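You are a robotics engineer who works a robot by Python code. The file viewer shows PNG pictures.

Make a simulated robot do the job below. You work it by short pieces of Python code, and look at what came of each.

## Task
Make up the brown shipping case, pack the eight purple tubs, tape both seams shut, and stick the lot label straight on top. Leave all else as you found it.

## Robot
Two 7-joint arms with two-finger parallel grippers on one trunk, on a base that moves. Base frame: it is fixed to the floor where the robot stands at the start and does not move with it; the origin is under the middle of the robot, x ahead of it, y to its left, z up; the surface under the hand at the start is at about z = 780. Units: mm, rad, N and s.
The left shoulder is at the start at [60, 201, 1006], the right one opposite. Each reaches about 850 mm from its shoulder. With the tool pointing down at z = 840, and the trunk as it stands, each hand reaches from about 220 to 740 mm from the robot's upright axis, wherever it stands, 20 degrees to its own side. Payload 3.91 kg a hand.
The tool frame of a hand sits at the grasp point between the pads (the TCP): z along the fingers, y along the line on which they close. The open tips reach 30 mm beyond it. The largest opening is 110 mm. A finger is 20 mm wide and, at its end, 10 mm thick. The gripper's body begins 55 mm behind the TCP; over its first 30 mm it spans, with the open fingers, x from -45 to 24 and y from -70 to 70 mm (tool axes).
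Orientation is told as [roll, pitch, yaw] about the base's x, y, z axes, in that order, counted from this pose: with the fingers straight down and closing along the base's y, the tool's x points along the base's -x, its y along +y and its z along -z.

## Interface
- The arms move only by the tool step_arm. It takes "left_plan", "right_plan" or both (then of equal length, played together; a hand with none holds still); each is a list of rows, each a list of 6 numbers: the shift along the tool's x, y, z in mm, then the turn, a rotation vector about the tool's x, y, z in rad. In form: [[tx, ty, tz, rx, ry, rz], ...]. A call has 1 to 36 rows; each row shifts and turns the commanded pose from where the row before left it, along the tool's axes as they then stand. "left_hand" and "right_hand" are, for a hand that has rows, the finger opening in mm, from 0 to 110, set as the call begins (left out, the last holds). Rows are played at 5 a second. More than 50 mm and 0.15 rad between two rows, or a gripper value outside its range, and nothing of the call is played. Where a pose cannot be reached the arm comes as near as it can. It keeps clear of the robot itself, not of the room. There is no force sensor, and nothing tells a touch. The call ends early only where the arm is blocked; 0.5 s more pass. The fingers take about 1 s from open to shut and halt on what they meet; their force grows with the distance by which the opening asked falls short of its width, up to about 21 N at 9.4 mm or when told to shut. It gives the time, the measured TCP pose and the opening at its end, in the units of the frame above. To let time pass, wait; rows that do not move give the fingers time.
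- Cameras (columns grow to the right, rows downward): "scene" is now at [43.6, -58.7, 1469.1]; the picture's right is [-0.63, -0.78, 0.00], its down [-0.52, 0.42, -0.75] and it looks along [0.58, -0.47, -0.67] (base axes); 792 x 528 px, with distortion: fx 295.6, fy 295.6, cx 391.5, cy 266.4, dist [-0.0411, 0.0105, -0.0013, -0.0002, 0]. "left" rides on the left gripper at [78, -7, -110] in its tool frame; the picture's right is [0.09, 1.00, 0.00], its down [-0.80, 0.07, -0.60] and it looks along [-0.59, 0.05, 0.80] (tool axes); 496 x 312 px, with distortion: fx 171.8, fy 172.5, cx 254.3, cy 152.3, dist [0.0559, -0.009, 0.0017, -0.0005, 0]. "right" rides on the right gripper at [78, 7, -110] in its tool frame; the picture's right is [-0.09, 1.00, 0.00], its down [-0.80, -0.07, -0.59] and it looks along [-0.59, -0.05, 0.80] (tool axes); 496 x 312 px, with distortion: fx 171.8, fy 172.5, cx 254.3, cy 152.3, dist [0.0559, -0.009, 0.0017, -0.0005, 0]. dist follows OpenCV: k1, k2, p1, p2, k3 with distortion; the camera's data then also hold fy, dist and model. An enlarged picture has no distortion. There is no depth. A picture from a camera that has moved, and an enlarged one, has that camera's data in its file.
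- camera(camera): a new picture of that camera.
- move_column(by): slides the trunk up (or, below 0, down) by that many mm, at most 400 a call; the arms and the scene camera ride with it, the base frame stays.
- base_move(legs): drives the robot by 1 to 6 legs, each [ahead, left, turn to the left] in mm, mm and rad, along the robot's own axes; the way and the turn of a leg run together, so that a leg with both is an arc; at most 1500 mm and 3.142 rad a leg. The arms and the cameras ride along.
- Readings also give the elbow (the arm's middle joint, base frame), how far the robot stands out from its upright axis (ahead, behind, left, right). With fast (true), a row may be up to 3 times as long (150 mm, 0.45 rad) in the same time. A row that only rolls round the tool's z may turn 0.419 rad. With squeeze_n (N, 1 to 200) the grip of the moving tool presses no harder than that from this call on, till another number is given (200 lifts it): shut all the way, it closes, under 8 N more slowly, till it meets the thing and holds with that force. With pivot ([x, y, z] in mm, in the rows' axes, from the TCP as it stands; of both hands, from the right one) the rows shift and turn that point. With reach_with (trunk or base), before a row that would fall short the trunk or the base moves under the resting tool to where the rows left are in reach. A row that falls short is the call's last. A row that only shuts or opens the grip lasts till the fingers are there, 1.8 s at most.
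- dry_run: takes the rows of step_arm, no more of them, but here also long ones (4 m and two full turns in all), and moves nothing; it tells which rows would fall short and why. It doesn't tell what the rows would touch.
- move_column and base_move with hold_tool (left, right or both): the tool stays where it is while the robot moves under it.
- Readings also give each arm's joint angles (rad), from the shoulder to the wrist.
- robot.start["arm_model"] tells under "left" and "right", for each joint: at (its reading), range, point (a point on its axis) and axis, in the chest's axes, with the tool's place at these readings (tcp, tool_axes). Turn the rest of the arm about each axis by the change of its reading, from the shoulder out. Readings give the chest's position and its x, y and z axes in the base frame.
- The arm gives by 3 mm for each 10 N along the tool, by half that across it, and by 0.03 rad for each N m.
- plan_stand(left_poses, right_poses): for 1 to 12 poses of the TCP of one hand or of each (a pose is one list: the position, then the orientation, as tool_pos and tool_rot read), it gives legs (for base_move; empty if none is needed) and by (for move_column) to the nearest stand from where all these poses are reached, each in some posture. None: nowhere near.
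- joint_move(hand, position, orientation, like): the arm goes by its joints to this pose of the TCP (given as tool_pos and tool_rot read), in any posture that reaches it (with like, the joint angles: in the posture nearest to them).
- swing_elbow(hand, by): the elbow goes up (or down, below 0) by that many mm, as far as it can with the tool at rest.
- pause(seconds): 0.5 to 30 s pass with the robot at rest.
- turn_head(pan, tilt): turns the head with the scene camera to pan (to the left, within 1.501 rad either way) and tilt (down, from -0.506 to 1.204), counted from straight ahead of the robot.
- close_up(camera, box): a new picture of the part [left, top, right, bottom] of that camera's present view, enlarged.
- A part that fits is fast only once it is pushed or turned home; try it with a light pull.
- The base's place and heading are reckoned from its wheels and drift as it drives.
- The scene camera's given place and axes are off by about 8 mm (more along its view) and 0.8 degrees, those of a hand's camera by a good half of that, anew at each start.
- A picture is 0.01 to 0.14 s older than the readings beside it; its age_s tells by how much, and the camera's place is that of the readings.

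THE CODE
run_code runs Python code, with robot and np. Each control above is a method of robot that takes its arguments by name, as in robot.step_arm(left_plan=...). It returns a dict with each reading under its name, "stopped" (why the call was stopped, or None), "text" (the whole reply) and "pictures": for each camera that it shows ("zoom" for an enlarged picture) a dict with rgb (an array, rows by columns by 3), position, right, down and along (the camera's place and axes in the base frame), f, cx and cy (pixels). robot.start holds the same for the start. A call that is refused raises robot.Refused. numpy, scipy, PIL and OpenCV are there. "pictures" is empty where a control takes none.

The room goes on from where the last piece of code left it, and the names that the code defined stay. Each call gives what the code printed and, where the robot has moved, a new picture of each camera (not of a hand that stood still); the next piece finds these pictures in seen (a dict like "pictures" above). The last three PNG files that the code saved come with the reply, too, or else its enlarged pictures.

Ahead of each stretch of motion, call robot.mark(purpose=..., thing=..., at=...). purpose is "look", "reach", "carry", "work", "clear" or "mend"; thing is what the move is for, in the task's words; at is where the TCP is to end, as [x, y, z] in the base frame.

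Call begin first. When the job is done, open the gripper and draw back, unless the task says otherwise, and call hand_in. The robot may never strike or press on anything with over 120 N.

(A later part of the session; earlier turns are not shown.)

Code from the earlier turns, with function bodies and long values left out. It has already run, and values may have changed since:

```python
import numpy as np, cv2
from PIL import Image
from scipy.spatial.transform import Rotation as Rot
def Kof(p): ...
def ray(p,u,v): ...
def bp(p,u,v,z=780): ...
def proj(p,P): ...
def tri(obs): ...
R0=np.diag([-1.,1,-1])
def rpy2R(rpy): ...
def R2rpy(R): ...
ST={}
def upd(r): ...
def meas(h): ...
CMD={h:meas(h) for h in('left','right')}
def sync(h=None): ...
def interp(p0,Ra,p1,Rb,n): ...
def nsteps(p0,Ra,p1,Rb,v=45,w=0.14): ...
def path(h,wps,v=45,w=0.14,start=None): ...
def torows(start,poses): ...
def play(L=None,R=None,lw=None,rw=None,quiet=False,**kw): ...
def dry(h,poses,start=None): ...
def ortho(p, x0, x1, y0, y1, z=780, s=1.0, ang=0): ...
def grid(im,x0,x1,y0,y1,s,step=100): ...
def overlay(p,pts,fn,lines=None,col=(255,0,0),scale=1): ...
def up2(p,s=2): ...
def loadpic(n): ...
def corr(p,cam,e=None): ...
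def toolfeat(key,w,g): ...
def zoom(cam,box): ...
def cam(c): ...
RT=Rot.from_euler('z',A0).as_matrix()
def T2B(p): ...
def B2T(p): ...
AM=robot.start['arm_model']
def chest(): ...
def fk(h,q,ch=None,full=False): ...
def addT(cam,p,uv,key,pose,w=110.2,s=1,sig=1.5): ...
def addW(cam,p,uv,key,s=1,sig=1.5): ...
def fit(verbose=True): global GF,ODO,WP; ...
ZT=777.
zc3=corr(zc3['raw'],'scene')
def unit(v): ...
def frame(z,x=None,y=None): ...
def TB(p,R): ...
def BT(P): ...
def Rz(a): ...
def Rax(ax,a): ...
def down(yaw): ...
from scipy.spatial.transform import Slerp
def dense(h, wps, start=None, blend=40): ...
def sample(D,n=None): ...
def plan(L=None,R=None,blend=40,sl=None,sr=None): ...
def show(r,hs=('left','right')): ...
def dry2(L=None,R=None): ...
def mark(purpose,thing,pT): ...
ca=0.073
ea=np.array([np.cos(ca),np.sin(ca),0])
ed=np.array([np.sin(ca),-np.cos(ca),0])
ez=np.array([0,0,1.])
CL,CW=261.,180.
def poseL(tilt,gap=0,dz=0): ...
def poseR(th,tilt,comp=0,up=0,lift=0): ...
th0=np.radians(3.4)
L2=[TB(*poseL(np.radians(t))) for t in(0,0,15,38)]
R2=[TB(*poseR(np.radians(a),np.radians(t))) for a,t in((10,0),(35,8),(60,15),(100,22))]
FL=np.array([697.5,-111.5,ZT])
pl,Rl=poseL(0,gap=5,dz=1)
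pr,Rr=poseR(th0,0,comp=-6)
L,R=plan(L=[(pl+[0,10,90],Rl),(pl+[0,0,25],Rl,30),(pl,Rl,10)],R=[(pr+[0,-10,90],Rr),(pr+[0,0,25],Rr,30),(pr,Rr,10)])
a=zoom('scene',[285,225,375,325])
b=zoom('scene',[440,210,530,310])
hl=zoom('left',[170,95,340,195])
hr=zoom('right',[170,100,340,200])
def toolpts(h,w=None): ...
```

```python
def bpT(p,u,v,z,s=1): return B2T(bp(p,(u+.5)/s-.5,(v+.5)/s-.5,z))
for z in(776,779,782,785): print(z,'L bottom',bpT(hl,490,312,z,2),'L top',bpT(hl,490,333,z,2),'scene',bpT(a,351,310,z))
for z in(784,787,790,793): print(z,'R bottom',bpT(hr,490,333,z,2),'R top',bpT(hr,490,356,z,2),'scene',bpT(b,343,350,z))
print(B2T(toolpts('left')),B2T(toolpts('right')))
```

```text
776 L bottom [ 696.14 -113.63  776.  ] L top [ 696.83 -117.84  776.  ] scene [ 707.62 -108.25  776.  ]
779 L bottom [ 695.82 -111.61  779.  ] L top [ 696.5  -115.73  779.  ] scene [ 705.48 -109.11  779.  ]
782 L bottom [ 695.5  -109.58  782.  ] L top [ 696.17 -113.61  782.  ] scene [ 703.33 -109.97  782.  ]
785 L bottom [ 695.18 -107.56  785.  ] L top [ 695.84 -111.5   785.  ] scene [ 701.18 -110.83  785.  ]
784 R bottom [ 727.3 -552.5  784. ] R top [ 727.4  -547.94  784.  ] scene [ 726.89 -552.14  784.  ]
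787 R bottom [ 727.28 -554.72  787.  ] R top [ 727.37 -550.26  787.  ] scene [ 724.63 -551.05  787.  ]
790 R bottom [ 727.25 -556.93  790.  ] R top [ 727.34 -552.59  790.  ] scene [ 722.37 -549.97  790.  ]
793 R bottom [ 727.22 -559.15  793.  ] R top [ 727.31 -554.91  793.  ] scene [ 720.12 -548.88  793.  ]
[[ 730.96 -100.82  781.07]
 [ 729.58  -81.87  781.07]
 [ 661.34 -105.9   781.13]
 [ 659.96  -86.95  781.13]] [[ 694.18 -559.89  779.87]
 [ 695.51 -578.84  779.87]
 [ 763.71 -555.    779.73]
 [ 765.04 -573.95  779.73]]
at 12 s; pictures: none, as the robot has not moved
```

```python
ZT=778.8; sync()
FL=np.array([697.5,-111.0,ZT]); CL,CW=261.,180.
def poseR(th,tilt,comp=0,up=0,lift=0):
    R=frame(-ez*np.cos(tilt)+ed*np.sin(tilt),x=ed)
    c=FL+ed*(CL+CW*np.cos(th)-comp)+ez*(CW*np.sin(th)+1.0+lift)
    return c-R@np.array([-10,0,30.-6-up]),R
print(poseR(np.radians(1.8),0)[0],BT(CMD['right'])[0],poseL(0,dz=.5)[0],BT(CMD['left'])[0])
ths=[1.8,1.8,1.8,3,5,8,12,16,21,26,31,36]; cs=[-1,2,3,3.5,4,4,4,4,4,4,4,4]
R=[TB(*poseR(np.radians(t),0,comp=c)) for t,c in zip(ths,cs)]
L=[TB(*poseL(0,gap=g,dz=0.5)) for g in[3,0]]
mark('work','brown shipping case',BT(R[-1])[0])
r=play(L,R)
a=zoom('scene',[285,190,520,350])
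```

```text
[ 730.39 -560.71  809.45] [ 729.67 -566.92  809.1 ] [ 696.77 -101.03  809.3 ] [695.49 -93.88 810.4 ]
left T [699.8 -98.2 810.2] z [-0.  0. -1.] x [-0.07  1.    0.  ] w 69.8 | err [3.  2.8 0.9] [0.005, 0.0, 0.001] 
   q [-0.134, 0.841, -0.182, 1.515, -0.302, 0.82, -1.276] elb [ 476.  -50. 1226.]
right T [ 726.9 -523.6  910.1] z [-0. -0. -1.] x [ 0.08 -1.    0.  ] w 70.1 | err [-0.7 -1.1  0.5] [-0.001, 0.002, 0.005] 
   q [0.127, 0.737, 0.264, 1.319, -0.571, 1.194, -1.339] elb [ 451. -611. 1231.]
t 15.5 stopped None chest [ 166.4  -296.31 1005.3 ]
at 16 s; pictures: scene, right, left, 047_zoom.png
```

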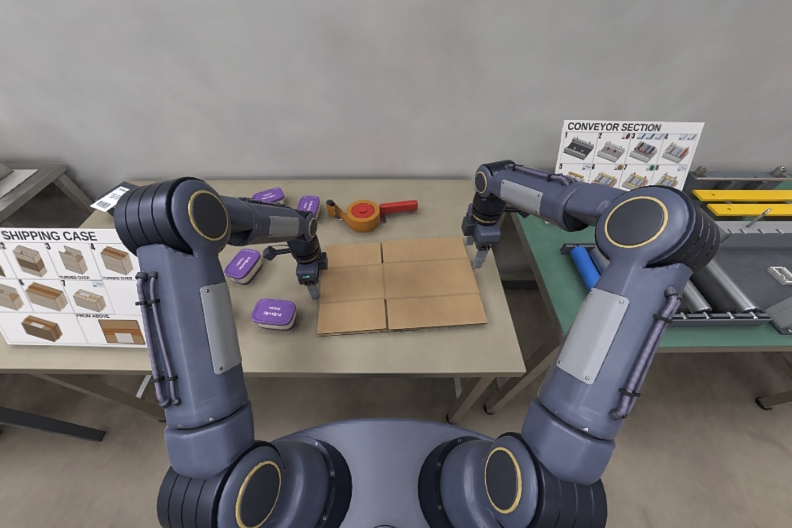

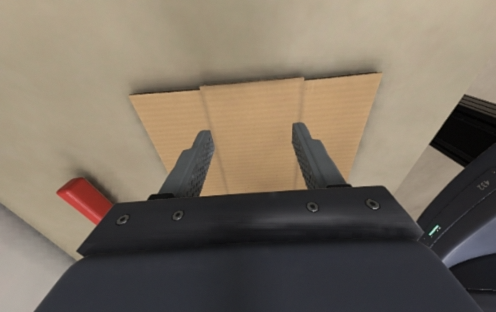

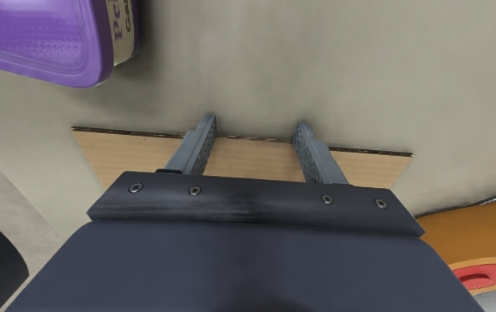

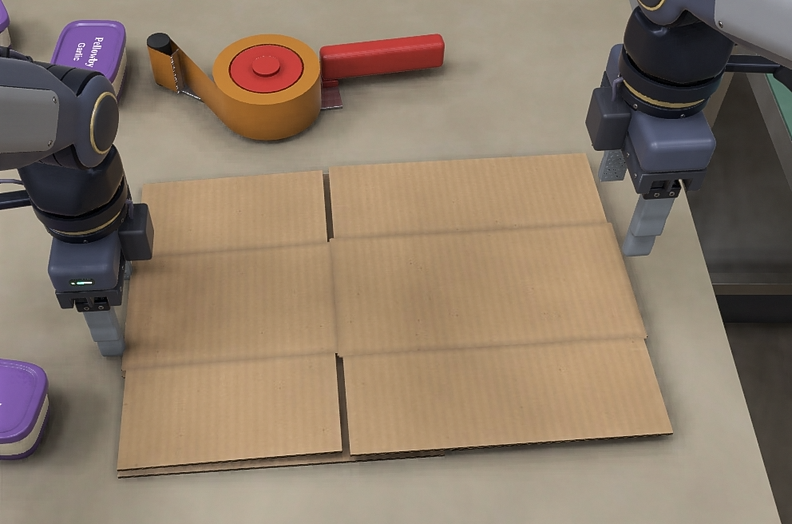

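```python
for n,uv,z in[('nl',(118,469),784.7),('nr',(672,433),789),('fl',(143,184),785.6),('fr',(587,154),791)]: print(n,bpT(a,*uv,z),B2T(WP[n]))
hl=zoom('left',[170,95,340,195]); hr=zoom('right',[120,55,390,135])
overlay(hl,toolpts('left'),'g1.png',scale=2);overlay(hr,toolpts('right'),'g2.png',scale=2)
print(B2T(toolpts('left')))
for h in('left','right'): print(B2T(fk(h,ST[h+'_joint angles'])[0]),BT(meas(h))[0])
```

```text
nl [ 548.56 -122.68  784.7 ] [ 548.   -126.35  784.66]
nr [ 576.09 -555.04  789.  ] [ 576.16 -559.32  789.85]
fl [ 847.15 -100.87  785.6 ] [ 846.35 -103.61  785.57]
fr [ 881.94 -534.81  791.  ] [ 882.29 -535.67  792.53]
[[ 735.28 -104.96  780.85]
 [ 733.88  -86.01  780.95]
 [ 665.67 -110.1   780.85]
 [ 664.27  -91.15  780.95]]
[697.7  -97.11 810.45] [699.78 -98.2  810.2 ]
[ 726.08 -521.34  910.76] [ 726.9  -523.61  910.1 ]
at 16 s; pictures: g1.png, g2.png
```

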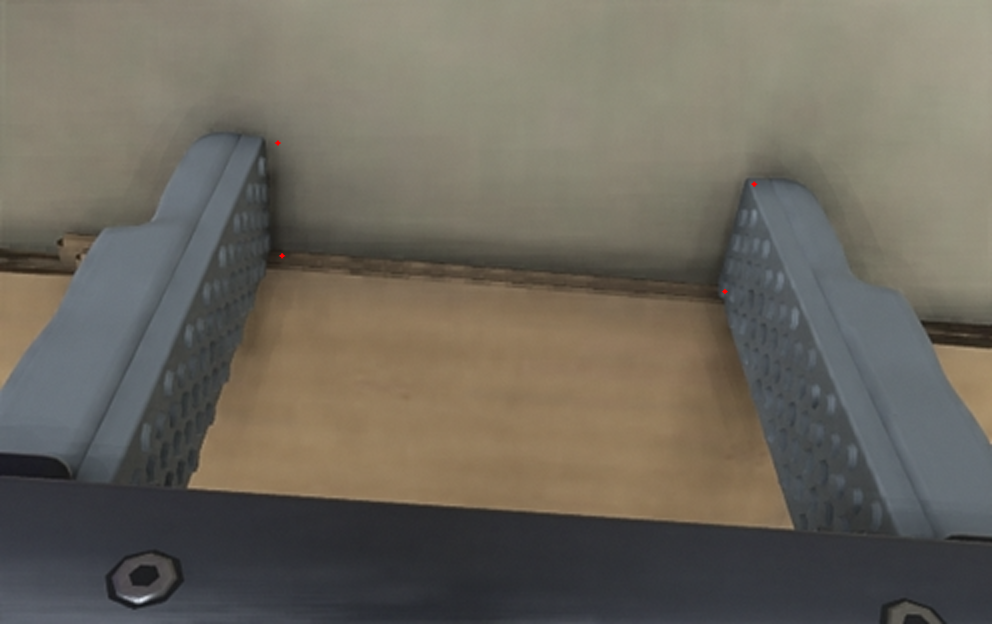

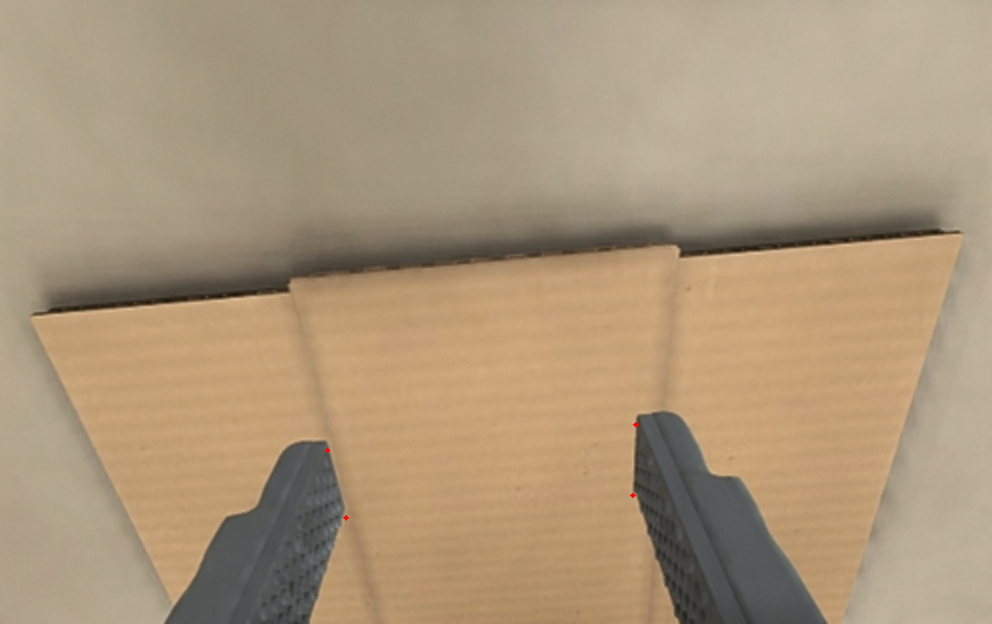

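```python
FL=np.array([698,-107.6,ZT])
pr,Rr=poseR(np.radians(1.6),0,comp=-5)
_,R=plan(R=[(pr+[0,0,45],Rr,35),(pr,Rr,14)],blend=15)
ths=[1.6,1.6,1.6,1.6,2.5,4,6,8,10]; cs=[0,3,6,7,7,7,7,7,7]
R+=[TB(*poseR(np.radians(t),0,comp=c)) for t,c in zip(ths,cs)]
mark('mend','brown shipping case',BT(R[-1])[0])
r=play(None,R); show(r,['left'])
a=zoom('scene',[285,190,520,350])
```

```text
right T [ 730.5 -554.5  835.1] z [ 0.   -0.01 -1.  ] x [ 0.07 -1.    0.01] w 70.1 | err [ 0.3 -6.8  0. ] [-0.014, -0.0, 0.0] 
   q [0.199, 0.836, 0.209, 1.349, -0.618, 1.035, -1.363] elb [ 469. -623. 1206.]
t 18.9 stopped None chest [ 166.65 -298.32 1005.3 ]
left T [699.8 -98.2 810.3] z [-0.    0.01 -1.  ] x [-0.07  1.    0.01] w 69.7 | err [3.  2.8 1. ] [0.008, 0.003, 0.001] 
   q [-0.133, 0.84, -0.183, 1.515, -0.304, 0.82, -1.274] elb [ 476.  -50. 1226.]
t 18.9 stopped None chest [ 166.65 -298.32 1005.3 ]
at 19 s; pictures: scene, right, 052_zoom.png
```

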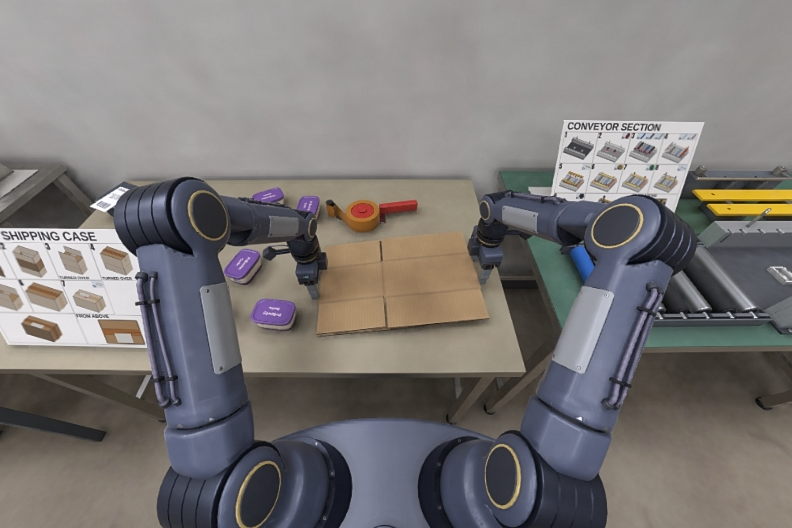

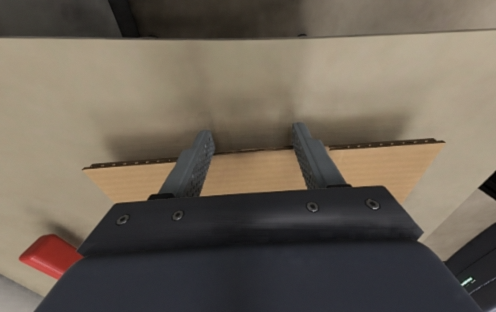

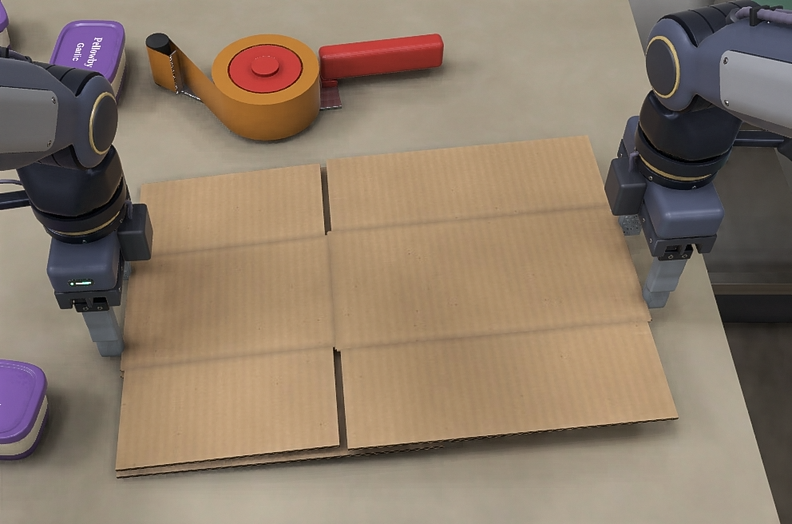

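```python
b=zoom('scene',[310,290,430,350]); c=zoom('scene',[380,285,500,345])
hr=zoom('right',[170,100,340,200]);hl=zoom('left',[170,95,340,195])
Image.fromarray(b['rgb']).save('g1.png');Image.fromarray(c['rgb']).save('g2.png');Image.fromarray(np.hstack([up2(hl),up2(hr)])).save('g3.png')
```

```text
at 19 s; pictures: g1.png, g2.png, g3.png
```

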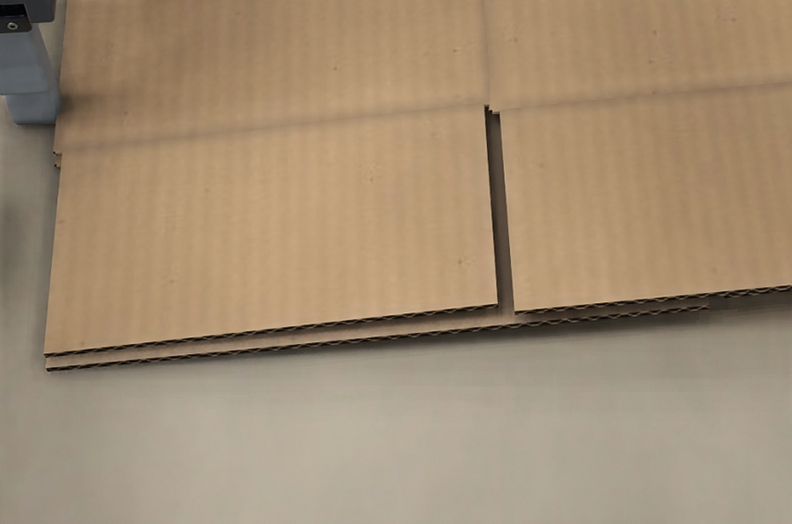

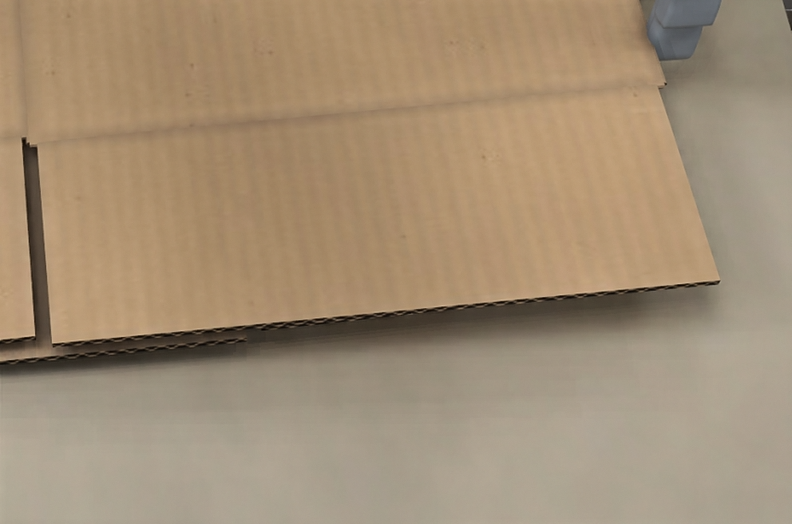

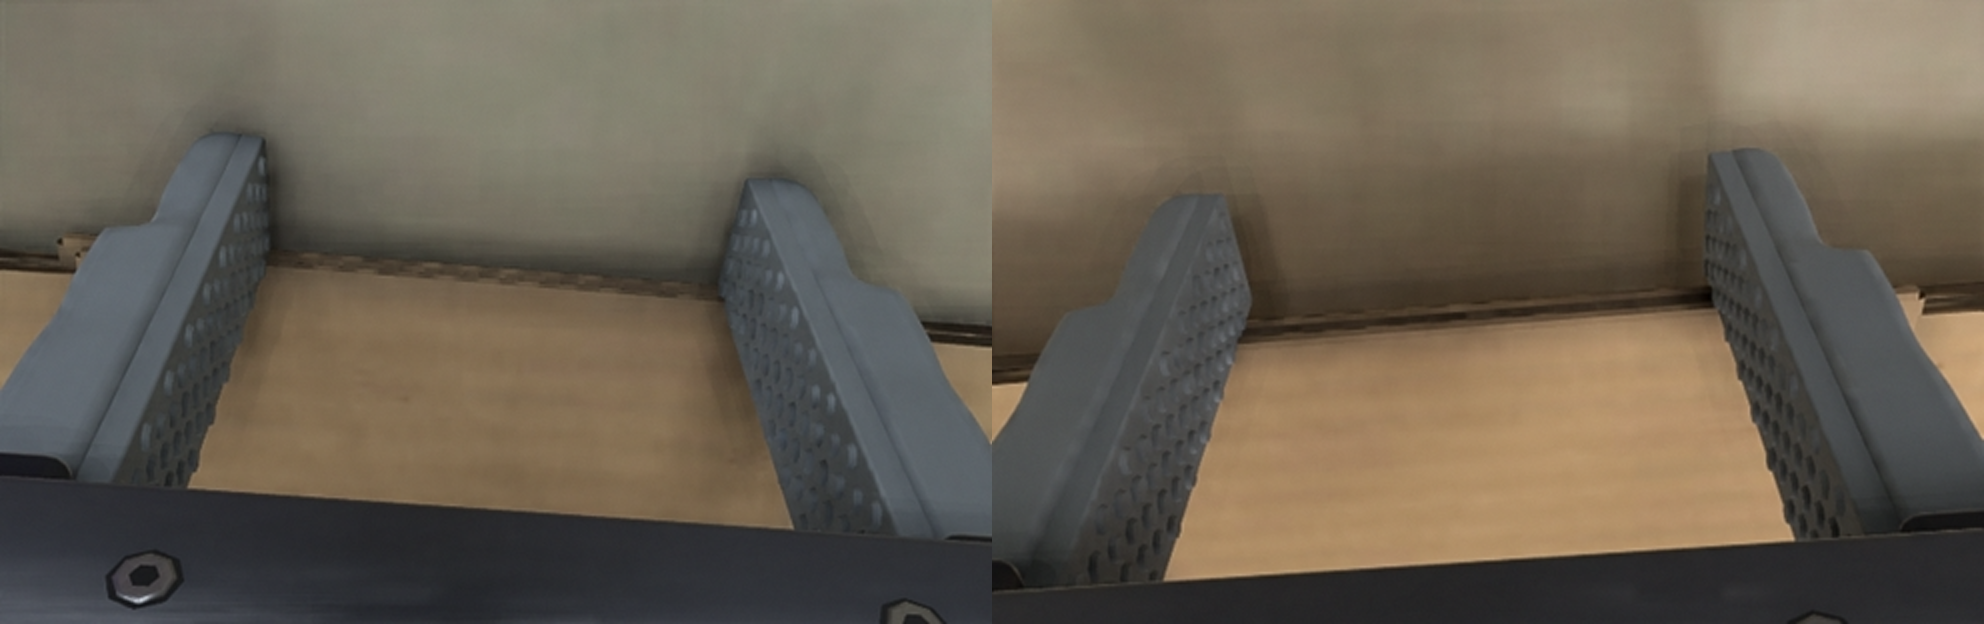

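```python
pl0,Rl0=BT(CMD['left']); tipL=pl0+Rl0@np.array([0,0,30.])
def leanL(t,dz=0,dv=0):
    R=frame(-ez*np.cos(t)+ed*np.sin(t),x=-ed); return tipL+ez*dz-ed*dv-R@np.array([0,0,30.]),R
L=[TB(*leanL(np.radians(t))) for t in(3,6,9,9,9)]
R=[TB(*poseR(np.radians(10),np.radians(t),comp=c)) for t,c in((5,7),(10,7),(15,7),(15,8),(15,9))]
mark('work','brown shipping case',BT(R[-1])[0])
r=play(L,R)
b=zoom('scene',[310,280,500,350])
```

```text
left T [698.6 -93.4 811.2] z [ 0.01 -0.14 -0.99] x [-0.07  0.99 -0.14] w 69.8 | err [2.2 2.9 2.3] [0.016, 0.001, -0.001] 
   q [0.007, 0.808, -0.077, 1.522, -0.213, 0.801, -1.412] elb [ 467.  -14. 1227.]
right T [ 728.8 -548.7  837. ] z [ 0.02 -0.27 -0.96] x [ 0.07 -0.96  0.27] w 70.2 | err [-0.7 -9.5  0.2] [-0.012, 0.003, -0.003] 
   q [0.028, 0.862, 0.099, 1.384, -0.82, 1.079, -1.136] elb [ 480. -581. 1211.]
t 20.2 stopped None chest [ 166.47 -298.06 1005.6 ]
at 20 s; pictures: scene, right, left, 059_zoom.png
```

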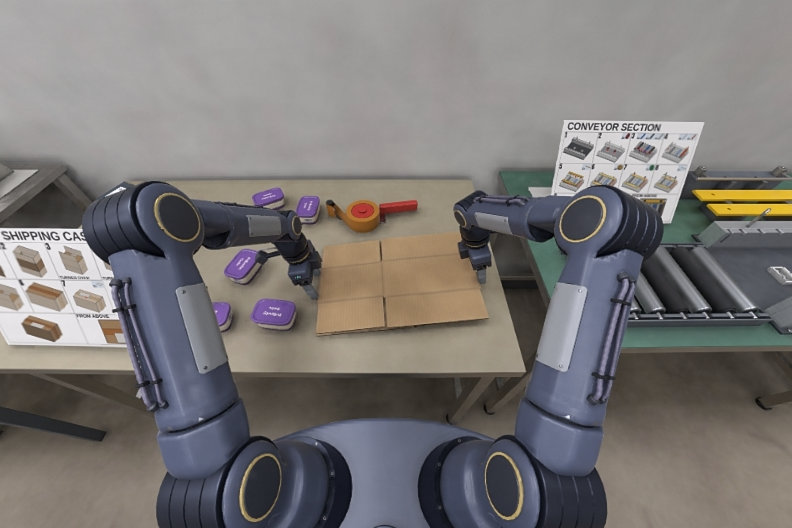

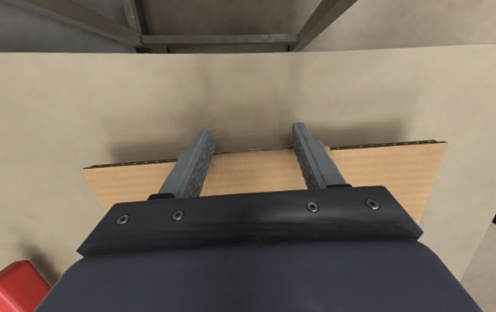

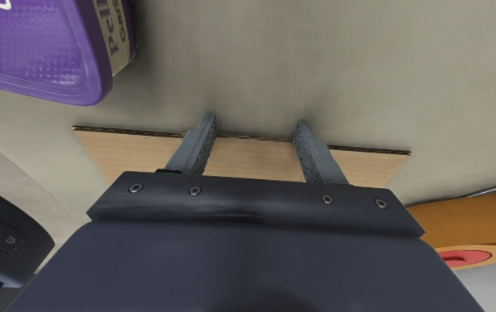

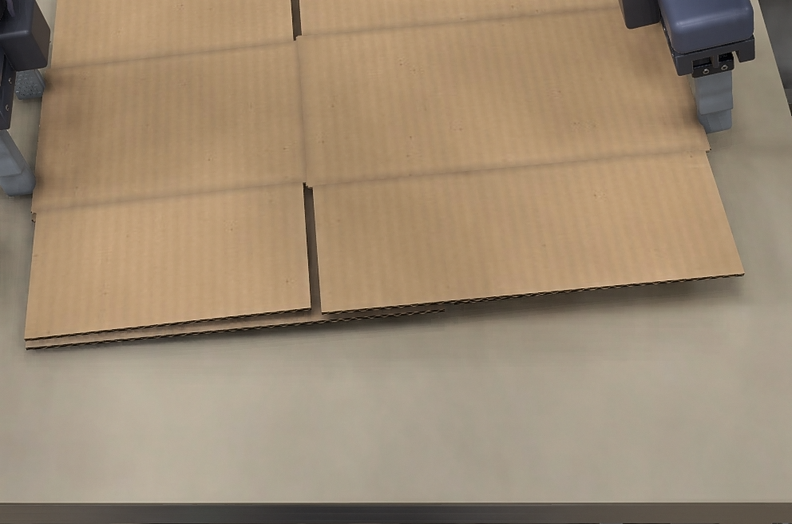

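```python
b=zoom('scene',[310,290,430,350]); c=zoom('scene',[365,305,435,345]); d=zoom('scene',[360,225,430,280])
```

```text
at 20 s; pictures: 061_zoom.png, 062_zoom.png, 063_zoom.png
```

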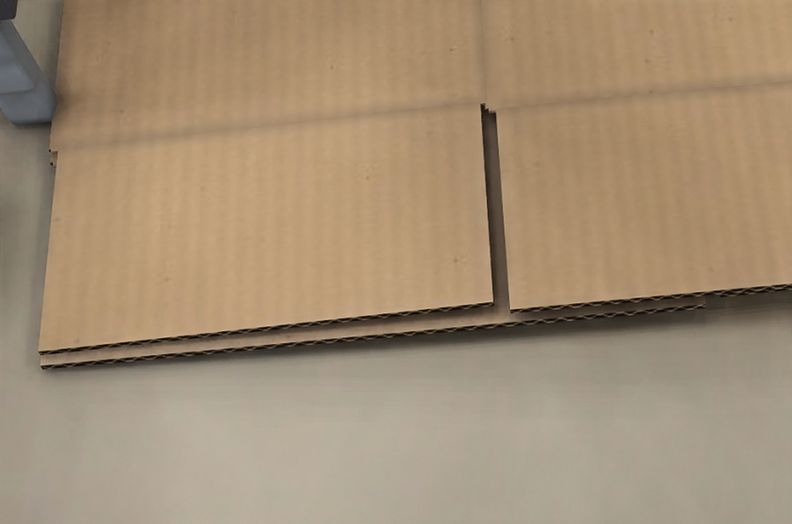

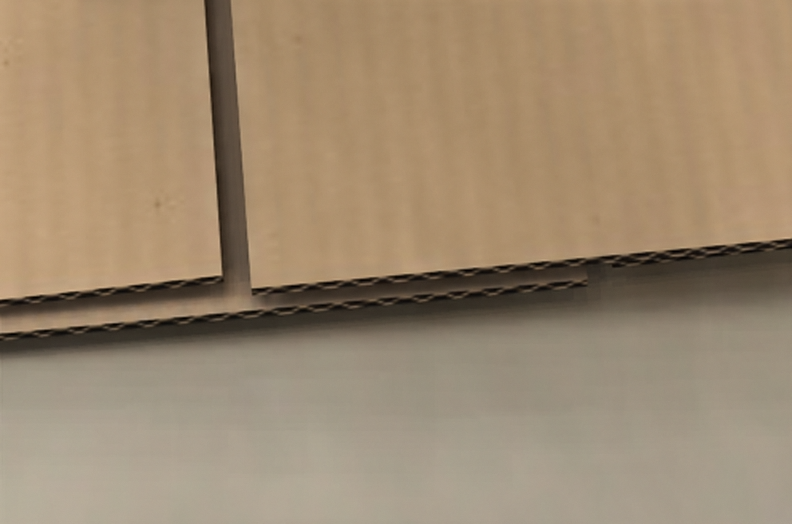

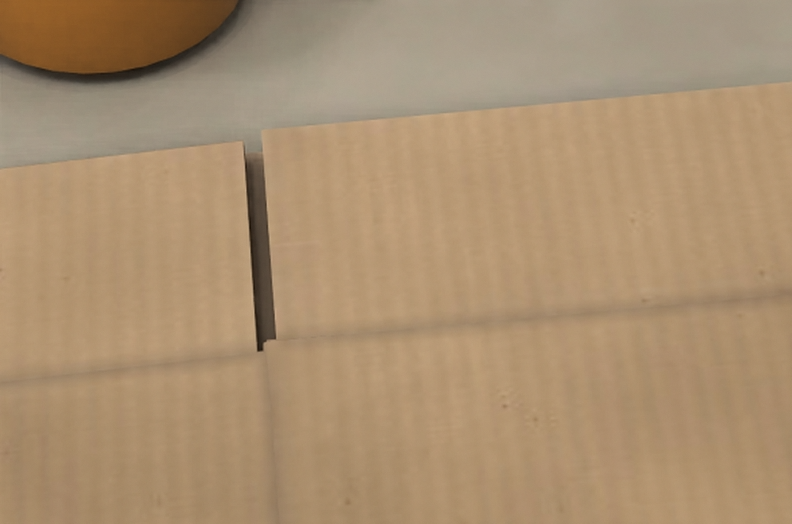

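```python
LIM={h:np.array(AM[h]['range']) for h in AM}
def chestT(u,v,z=1005.6,yaw=0): return (T2B([u,v,z]),RT@Rz(yaw))
def ik(h,P,q0,ch=None,it=120,margin=0.06,qn=None):
    q=np.array(q0,float); lo,hi=LIM[h][:,0]+margin,LIM[h][:,1]-margin
    for _ in range(it):
        p,R,pts,ax=fk(h,q,ch,True)
        e=np.r_[(P[0]-p)/300,Rot.from_matrix(P[1]@R.T).as_rotvec()]
        if np.linalg.norm(e)<1e-4: break
        J=np.vstack([np.cross(ax,p-pts).T/300,ax.T]); W=np.ones(7)
        for k in range(2):
            Jw=J*W; dq=W*(Jw.T@np.linalg.solve(Jw@Jw.T+1e-4*np.eye(6),e))
            bad=((q+dq<lo)&(q<=lo+1e-6))|((q+dq>hi)&(q>=hi-1e-6))
            if not bad.any(): break
            W[bad]=0
        q=np.clip(q+dq*min(1,0.3/max(np.abs(dq).max(),1e-9)),lo,hi)
    return q,np.linalg.norm(e[:3])*300,np.linalg.norm(e[3:]),pts
def track(h,poses,ch=None,q0=None,every=3,pr=True):
    q=np.array(ST[h+'_joint angles'] if q0 is None else q0); out=[]
    for i,P in enumerate(poses):
        q,ep,er,pts=ik(h,P,q,ch); out.append((q,pts,ep,er))
        if pr and(i%every==0 or i==len(poses)-1 or ep>2 or er>.02): print(i,q,'elb',np.round(B2T(pts[3])),'wr',np.round(B2T(pts[5])),('FAIL %.0f %.2f'%(ep,er)) if ep>2 or er>.02 else '')
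    return out
def scoop(tip,pitch,w=24):
    R=frame(ea*np.cos(pitch)-ez*np.sin(pitch),x=ed)
    return np.array(tip)-R@np.array([0,w/2,30.]),R
for bu,bz in((166,1005.6),(166,1140),(60,1005.6),(20,1005.6)):
    print('base',bu,bz)
    p1,R1=scoop([568,-470,786],np.radians(42)); p2,R2=scoop([622,-467,805],np.radians(25))
    _,P=plan(R=[([640,-520,900],BT(CMD['right'])[1]),(p1+[-20,0,40],R1),(p1,R1),(p2,R2),([560,-460,1090],frame([0,0,-1],x=ed))])
    o=track('right',P,chestT(bu,-297,bz),every=5)
```

```text
base 166 1005.6
0 [-0.    0.75  0.11  1.53 -0.81  1.07 -1.08] elb [ 456. -581. 1238.] wr [ 690. -479. 1060.] 
5 [-0.2   0.36 -0.06  2.3  -1.54  0.43 -0.15] elb [ 342. -583. 1311.] wr [ 485. -476. 1055.] 
8 [ 0.17  0.61  0.21  2.59 -2.8   0.93  0.97] elb [ 414. -622. 1257.] wr [ 400. -481.  979.] FAIL 9 0.01
10 [ 1.2   1.04  1.11  2.57 -2.8   1.34  0.29] elb [ 307. -824.  980.] wr [ 404. -528.  967.] FAIL 100 0.28
11 [ 1.24  1.02  1.16  2.57 -2.8   1.35  0.29] elb [ 300. -826.  983.] wr [ 405. -532.  974.] FAIL 111 0.32
15 [ 0.97  0.64  1.58  2.24 -1.46  1.12 -0.35] elb [ 340. -747. 1203.] wr [ 473. -472. 1139.] 
19 [ 0.66  0.58  1.53  1.64 -0.79  1.77 -0.74] elb [ 371. -700. 1234.] wr [ 560. -460. 1295.] 
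base 166 1140
0 [ 0.03  1.03  0.02  1.51 -0.93  0.81 -0.94] elb [ 514. -566. 1301.] wr [ 690. -479. 1060.] 
5 [ 0.01  0.85 -0.03  2.27 -2.49  0.61  0.73] elb [ 477. -577. 1351.] wr [ 485. -476. 1055.] 
7 [ 1.09  1.29  0.89  2.45 -2.8   1.35  0.14] elb [ 416. -766. 1213.] wr [ 422. -506. 1041.] FAIL 62 0.16
8 [ 1.77  1.17  1.25  2.59 -2.8   1.48  0.14] elb [ 206. -818. 1246.] wr [ 358. -600. 1083.] FAIL 280 0.80
9 [-1.01  2.   -0.74  2.31 -2.8   1.35  2.64] elb [ 329. -178. 1108.] wr [ 402. -440.  955.] FAIL 71 0.26
10 [-1.09  2.   -0.91  2.25 -2.8   1.28  2.84] elb [ 404. -215. 1094.] wr [ 402. -478.  927.] FAIL 7 0.02
11 [-0.95  2.   -0.87  2.25 -2.8   1.36  2.64] elb [ 394. -208. 1096.] wr [ 418. -477.  939.] FAIL 12 0.04
12 [-1.3   2.   -0.84  2.39 -2.8   1.1   2.94] elb [ 306. -171. 1110.] wr [ 389. -439.  975.] FAIL 37 0.17
13 [-1.31  2.   -0.84  2.42 -2.8   1.19  2.94] elb [ 305. -170. 1110.] wr [ 382. -444.  981.] FAIL 46 0.27
14 [-1.37  2.   -0.77  2.51 -2.8   1.19  2.94] elb [ 285. -166. 1112.] wr [ 355. -447.  994.] FAIL 74 0.35
15 [-1.44  1.98 -0.71  2.59 -2.8   1.17  2.94] elb [ 266. -163. 1121.] wr [ 332. -446. 1008.] FAIL 105 0.44
19 [-1.24  0.76 -1.4   1.93 -2.68 -1.07  1.18] elb [ 301. -374. 1446.] wr [ 560. -460. 1295.] 
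base 60 1005.6
0 [-0.    1.03  0.14  0.97 -0.77  1.27 -1.29] elb [ 409. -556. 1169.] wr [ 691. -479. 1060.] 
5 [-0.13  0.56 -0.04  1.93 -1.2   0.45 -0.56] elb [ 296. -574. 1284.] wr [ 485. -476. 1055.] 
10 [ 0.95  1.23  1.05  2.19 -2.8   1.1   0.07] elb [ 284. -784.  938.] wr [ 411. -499.  938.] FAIL 27 0.06
11 [ 1.    1.2   1.11  2.18 -2.8   1.09  0.07] elb [ 273. -792.  944.] wr [ 415. -514.  950.] FAIL 52 0.11
15 [ 0.72  0.79  1.32  1.9  -1.52  1.14 -0.54] elb [ 299. -728. 1175.] wr [ 473. -472. 1139.] 
19 [ 0.37  0.77  1.29  1.24 -0.99  1.86 -0.91] elb [ 338. -660. 1205.] wr [ 560. -460. 1295.] 
base 20 1005.6
0 [-0.01  1.19  0.14  0.66 -0.76  1.39 -1.4 ] elb [ 392. -537. 1127.] wr [ 691. -479. 1060.] 
5 [-0.09  0.64  0.    1.78 -1.1   0.49 -0.7 ] elb [ 278. -574. 1268.] wr [ 485. -476. 1055.] 
10 [ 0.8   1.2   0.96  2.05 -2.8   1.    0.13] elb [ 299. -751. 1044.] wr [ 408. -482.  929.] 
11 [ 0.84  1.16  1.01  2.03 -2.8   0.99  0.13] elb [ 271. -773.  968.] wr [ 416. -498.  944.] FAIL 27 0.05
15 [ 0.59  0.75  1.12  1.75 -1.43  1.02 -0.63] elb [ 270. -702. 1196.] wr [ 473. -472. 1139.] 
19 [ 0.23  0.8   1.1   1.05 -0.98  1.85 -1.04] elb [ 313. -631. 1209.] wr [ 560. -460. 1295.]
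at 20 s; pictures: none, as the robot has not moved
```

```python
def _geo(h):
    m=AM[h]; ax=[unit(a) for a in m['axis']]; pt=[np.array(p) for p in m['point']]
    return ax,pt[1],pt[3],pt[5],np.array(m['tcp']),np.array(m['tool_axes']).T,np.array(m['at'])
GEO={h:_geo(h) for h in AM}
def rodr(a,t):
    K=np.array([[0,-a[2],a[1]],[a[2],0,-a[0]],[-a[1],a[0],0]]); return np.eye(3)+np.sin(t)*K+(1-np.cos(t))*K@K
def sp1(a,p,q):
    p=p-a*(a@p);q=q-a*(a@q); return np.arctan2(a@np.cross(p,q),p@q)
def dec3(a1,a2,a3,R):
    p=a3;q=R@a3;c=a1@a2
    al=(c*(a2@p)-a1@q)/(c*c-1);be=(c*(a1@q)-a2@p)/(c*c-1);x=np.cross(a1,a2)
    g2=(1-al*al-be*be-2*al*be*c)/(x@x)
    if g2<-1e-3: return []
    out=[]
    for s in(1,-1):
        z=al*a1+be*a2+s*np.sqrt(max(g2,0))*x
        t2=sp1(a2,p,z);t1=sp1(a1,z,q);M=(rodr(a1,t1)@rodr(a2,t2)).T@R
        v=unit(np.cross(a3,a2));out.append((t1,t2,sp1(a3,v,M@v)))
    return out
wrap=lambda x:(x+np.pi)%(2*np.pi)-np.pi
def aik(h,P,sw,ch=None):
    # sw: 0 elbow up, + outwards
    ax,S,E,W,Tp,TR,at=GEO[h]; cp,cR=ch or chest()
    p=cR.T@(P[0]-cp);R=cR.T@P[1]; Rt=R@TR.T; w=p-Rt@(Tp-W)
    l1,l2=np.linalg.norm(E-S),np.linalg.norm(W-E);d=np.linalg.norm(w-S)
    if d>=l1+l2-0.5: return []
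    n=(w-S)/d; up=unit(ez-n*n[2]); side=np.cross(n,up)*(1 if h=='right' else -1)
    a=(l1*l1-l2*l2+d*d)/(2*d); e=S+n*a+np.sqrt(max(l1*l1-a*a,0))*(np.cos(sw)*up+np.sin(sw)*side)
    u0,f0=unit(E-S),unit(W-E);u1,f1=unit(e-S),unit(w-e)
    d4=np.arccos(u1@f1)-np.arccos(u0@f0)
    n0,n1=unit(np.cross(u0,f0)),unit(np.cross(u1,f1))
    Rs=np.stack([u1,n1,np.cross(u1,n1)],1)@np.stack([u0,n0,np.cross(u0,n0)],1).T
    Rw=(Rs@rodr(ax[3],d4)).T@Rt; out=[]
    for s in dec3(*ax[:3],Rs):
        for t in dec3(*ax[4:],Rw):
            q=wrap(at+np.r_[s,d4,t]); mg=min((q-LIM[h][:,0]).min(),(LIM[h][:,1]-q).min())
            if mg>0: out.append((q,mg,cp+cR@e,cp+cR@w))
    return out
def postures(h,P,ch=None,sws=range(-30,181,15)):
    for s in sws:
        for q,mg,e,w in aik(h,P,np.radians(s),ch): print('  sw',s,q,'mg %.2f'%mg,'elb',np.round(B2T(e)))
q=aik('right',meas('right'),0.3); print([(x[0],fk('right',x[0])[0]-meas('right')[0]) for x in q])
for bu,bz in((166,1140),(100,1140)):
    for nm,P in(('in',(p1,R1)),('deep',(p2,R2))):
        print(bu,bz,nm); postures('right',TB(*P),chestT(bu,-297,bz))
r=dry2(None,[TB(p2,R2)]); print(r.keys())
```

```text
[(array([-0.07,  0.87, -0.06,  1.38,  2.45, -1.02,  1.93]), array([ 0.07, -0.06, -0.04])), (array([-0.07,  0.87, -0.06,  1.38, -0.69,  1.02, -1.21]), array([ 0.03, -0.09, -0.02]))]
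166 1140 in
  sw -30 [-0.57  1.58 -0.65  2.33  0.05 -1.32 -1.05] mg 0.33 elb [ 509. -324. 1199.]
  sw -15 [-0.38  1.46 -0.52  2.33  0.03 -1.33 -1.31] mg 0.33 elb [ 536. -393. 1219.]
  sw 0 [-0.17  1.36 -0.36  2.33  0.01 -1.34 -1.56] mg 0.33 elb [ 550. -469. 1226.]
  sw 15 [ 0.06  1.3  -0.18  2.33 -0.01 -1.34 -1.82] mg 0.33 elb [ 550. -546. 1219.]
  sw 30 [ 0.3   1.28  0.02  2.33 -0.03 -1.33 -2.08] mg 0.33 elb [ 534. -620. 1199.]
  sw 45 [ 0.53  1.31  0.21  2.33 -0.05 -1.32 -2.33] mg 0.33 elb [ 505. -684. 1167.]
  sw 60 [ 0.76  1.38  0.39  2.33 -0.07 -1.3  -2.59] mg 0.33 elb [ 465. -735. 1125.]
  sw 75 [ 0.97  1.48  0.54  2.33 -0.08 -1.29 -2.85] mg 0.15 elb [ 416. -769. 1075.]
  sw 105 [ 1.33  1.76  0.78  2.33 -0.08 -1.24  2.92] mg 0.09 elb [ 305. -778.  970.]
  sw 120 [ 1.49  1.93  0.86  2.33 -0.08 -1.22  2.65] mg 0.13 elb [ 250. -753.  921.]
166 1140 deep
  sw -30 [-0.52  1.67 -0.63  2.2   0.22 -1.56 -1.09] mg 0.39 elb [ 516. -329. 1167.]
  sw -15 [-0.33  1.55 -0.5   2.2   0.12 -1.6  -1.33] mg 0.41 elb [ 544. -397. 1186.]
  sw 0 [-0.13  1.45 -0.35  2.2   0.01 -1.61 -1.57] mg 0.40 elb [ 557. -471. 1192.]
  sw 15 [ 0.09  1.4  -0.18  2.2  -0.1  -1.6  -1.81] mg 0.41 elb [ 556. -546. 1186.]
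  sw 30 [ 0.32  1.38 -0.    2.2  -0.2  -1.56 -2.05] mg 0.44 elb [ 540. -617. 1167.]
  sw 45 [ 0.54  1.39  0.18  2.2  -0.3  -1.5  -2.28] mg 0.45 elb [ 510. -679. 1138.]
  sw 45 [0.54 1.39 0.18 2.2  2.85 1.5  0.86] mg 0.02 elb [ 510. -679. 1138.]
  sw 60 [ 0.76  1.45  0.35  2.2  -0.37 -1.42 -2.51] mg 0.45 elb [ 468. -729. 1099.]
  sw 60 [0.76 1.45 0.35 2.2  2.77 1.42 0.63] mg 0.09 elb [ 468. -729. 1099.]
  sw 75 [ 0.96  1.54  0.5   2.2  -0.43 -1.33 -2.74] mg 0.26 elb [ 417. -762. 1054.]
  sw 75 [0.96 1.54 0.5  2.2  2.71 1.33 0.4 ] mg 0.15 elb [ 417. -762. 1054.]
  sw 90 [ 1.15  1.66  0.63  2.2  -0.46 -1.22 -2.97] mg 0.03 elb [ 361. -776. 1006.]
  sw 90 [1.15 1.66 0.63 2.2  2.68 1.22 0.17] mg 0.18 elb [ 361. -776. 1006.]
  sw 105 [ 1.33  1.8   0.74  2.2   2.67  1.11 -0.06] mg 0.19 elb [ 304. -771.  958.]
  sw 120 [ 1.5   1.96  0.82  2.2  -0.45 -1.01  2.83] mg 0.10 elb [ 248. -746.  913.]
  sw 120 [ 1.5   1.96  0.82  2.2   2.69  1.01 -0.31] mg 0.10 elb [ 248. -746.  913.]
100 1140 in
  sw -30 [-0.56  1.5  -0.72  2.16 -0.05 -1.09 -1.03] mg 0.50 elb [ 444. -337. 1225.]
  sw -15 [-0.38  1.37 -0.56  2.16 -0.03 -1.08 -1.3 ] mg 0.50 elb [ 465. -404. 1248.]
  sw 0 [-0.18  1.27 -0.37  2.16 -0.01 -1.08 -1.57] mg 0.50 elb [ 476. -477. 1255.]
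  sw 15 [ 0.05  1.21 -0.15  2.16  0.01 -1.08 -1.85] mg 0.50 elb [ 475. -552. 1248.]
  sw 30 [ 0.28  1.2   0.07  2.16  0.04 -1.08 -2.12] mg 0.50 elb [ 461. -621. 1225.]
  sw 45 [ 0.51  1.24  0.29  2.16  0.05 -1.09 -2.39] mg 0.50 elb [ 438. -682. 1189.]
  sw 60 [ 0.72  1.33  0.49  2.16  0.07 -1.11 -2.65] mg 0.35 elb [ 404. -729. 1142.]
  sw 75 [ 0.91  1.45  0.67  2.16  0.08 -1.13 -2.92] mg 0.08 elb [ 364. -761. 1088.]
  sw 75 [-2.23 -1.45 -2.47  2.16  0.08 -1.13 -2.92] mg 0.01 elb [ 364. -761. 1088.]
  sw 105 [ 1.22  1.77  0.94  2.16  0.08 -1.17  2.84] mg 0.16 elb [ 274. -766.  971.]
  sw 120 [ 1.34  1.96  1.05  2.16  0.07 -1.19  2.58] mg 0.10 elb [ 230. -740.  917.]
100 1140 deep
  sw -30 [-0.5   1.59 -0.7   2.04  0.13 -1.34 -1.1 ] mg 0.47 elb [ 454. -342. 1191.]
  sw -15 [-0.33  1.47 -0.54  2.04  0.06 -1.36 -1.34] mg 0.59 elb [ 476. -407. 1212.]
  sw 0 [-0.14  1.37 -0.36  2.04 -0.01 -1.37 -1.57] mg 0.61 elb [ 487. -478. 1219.]
  sw 15 [ 0.08  1.32 -0.16  2.04 -0.09 -1.36 -1.81] mg 0.61 elb [ 485. -549. 1212.]
  sw 30 [ 0.3   1.31  0.05  2.04 -0.16 -1.33 -2.05] mg 0.61 elb [ 471. -617. 1191.]
  sw 45 [ 0.51  1.34  0.26  2.04 -0.22 -1.29 -2.28] mg 0.61 elb [ 445. -676. 1158.]
  sw 60 [ 0.72  1.41  0.45  2.04 -0.27 -1.23 -2.52] mg 0.49 elb [ 410. -722. 1115.]
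  sw 75 [ 0.9   1.52  0.62  2.04 -0.3  -1.16 -2.76] mg 0.25 elb [ 368. -752. 1065.]
  sw 75 [0.9  1.52 0.62 2.04 2.84 1.16 0.39] mg 0.02 elb [ 368. -752. 1065.]
  sw 90 [ 1.07  1.66  0.77  2.04 -0.32 -1.09 -3.  ] mg 0.00 elb [ 322. -764. 1012.]
  sw 90 [1.07 1.66 0.77 2.04 2.82 1.09 0.14] mg 0.04 elb [ 322. -764. 1012.]
  sw 105 [ 1.21  1.82  0.9   2.04  2.82  1.02 -0.11] mg 0.04 elb [ 274. -757.  958.]
  sw 120 [ 1.34  1.99  1.    2.04 -0.3  -0.95  2.77] mg 0.07 elb [ 229. -733.  908.]
  sw 120 [ 1.34  1.99  1.    2.04  2.85  0.95 -0.37] mg 0.02 elb [ 229. -733.  908.]
every row is in reach
dict_keys(['stopped', 'text', 'every row is in reach', 'pictures'])
at 20 s; pictures: scene
```

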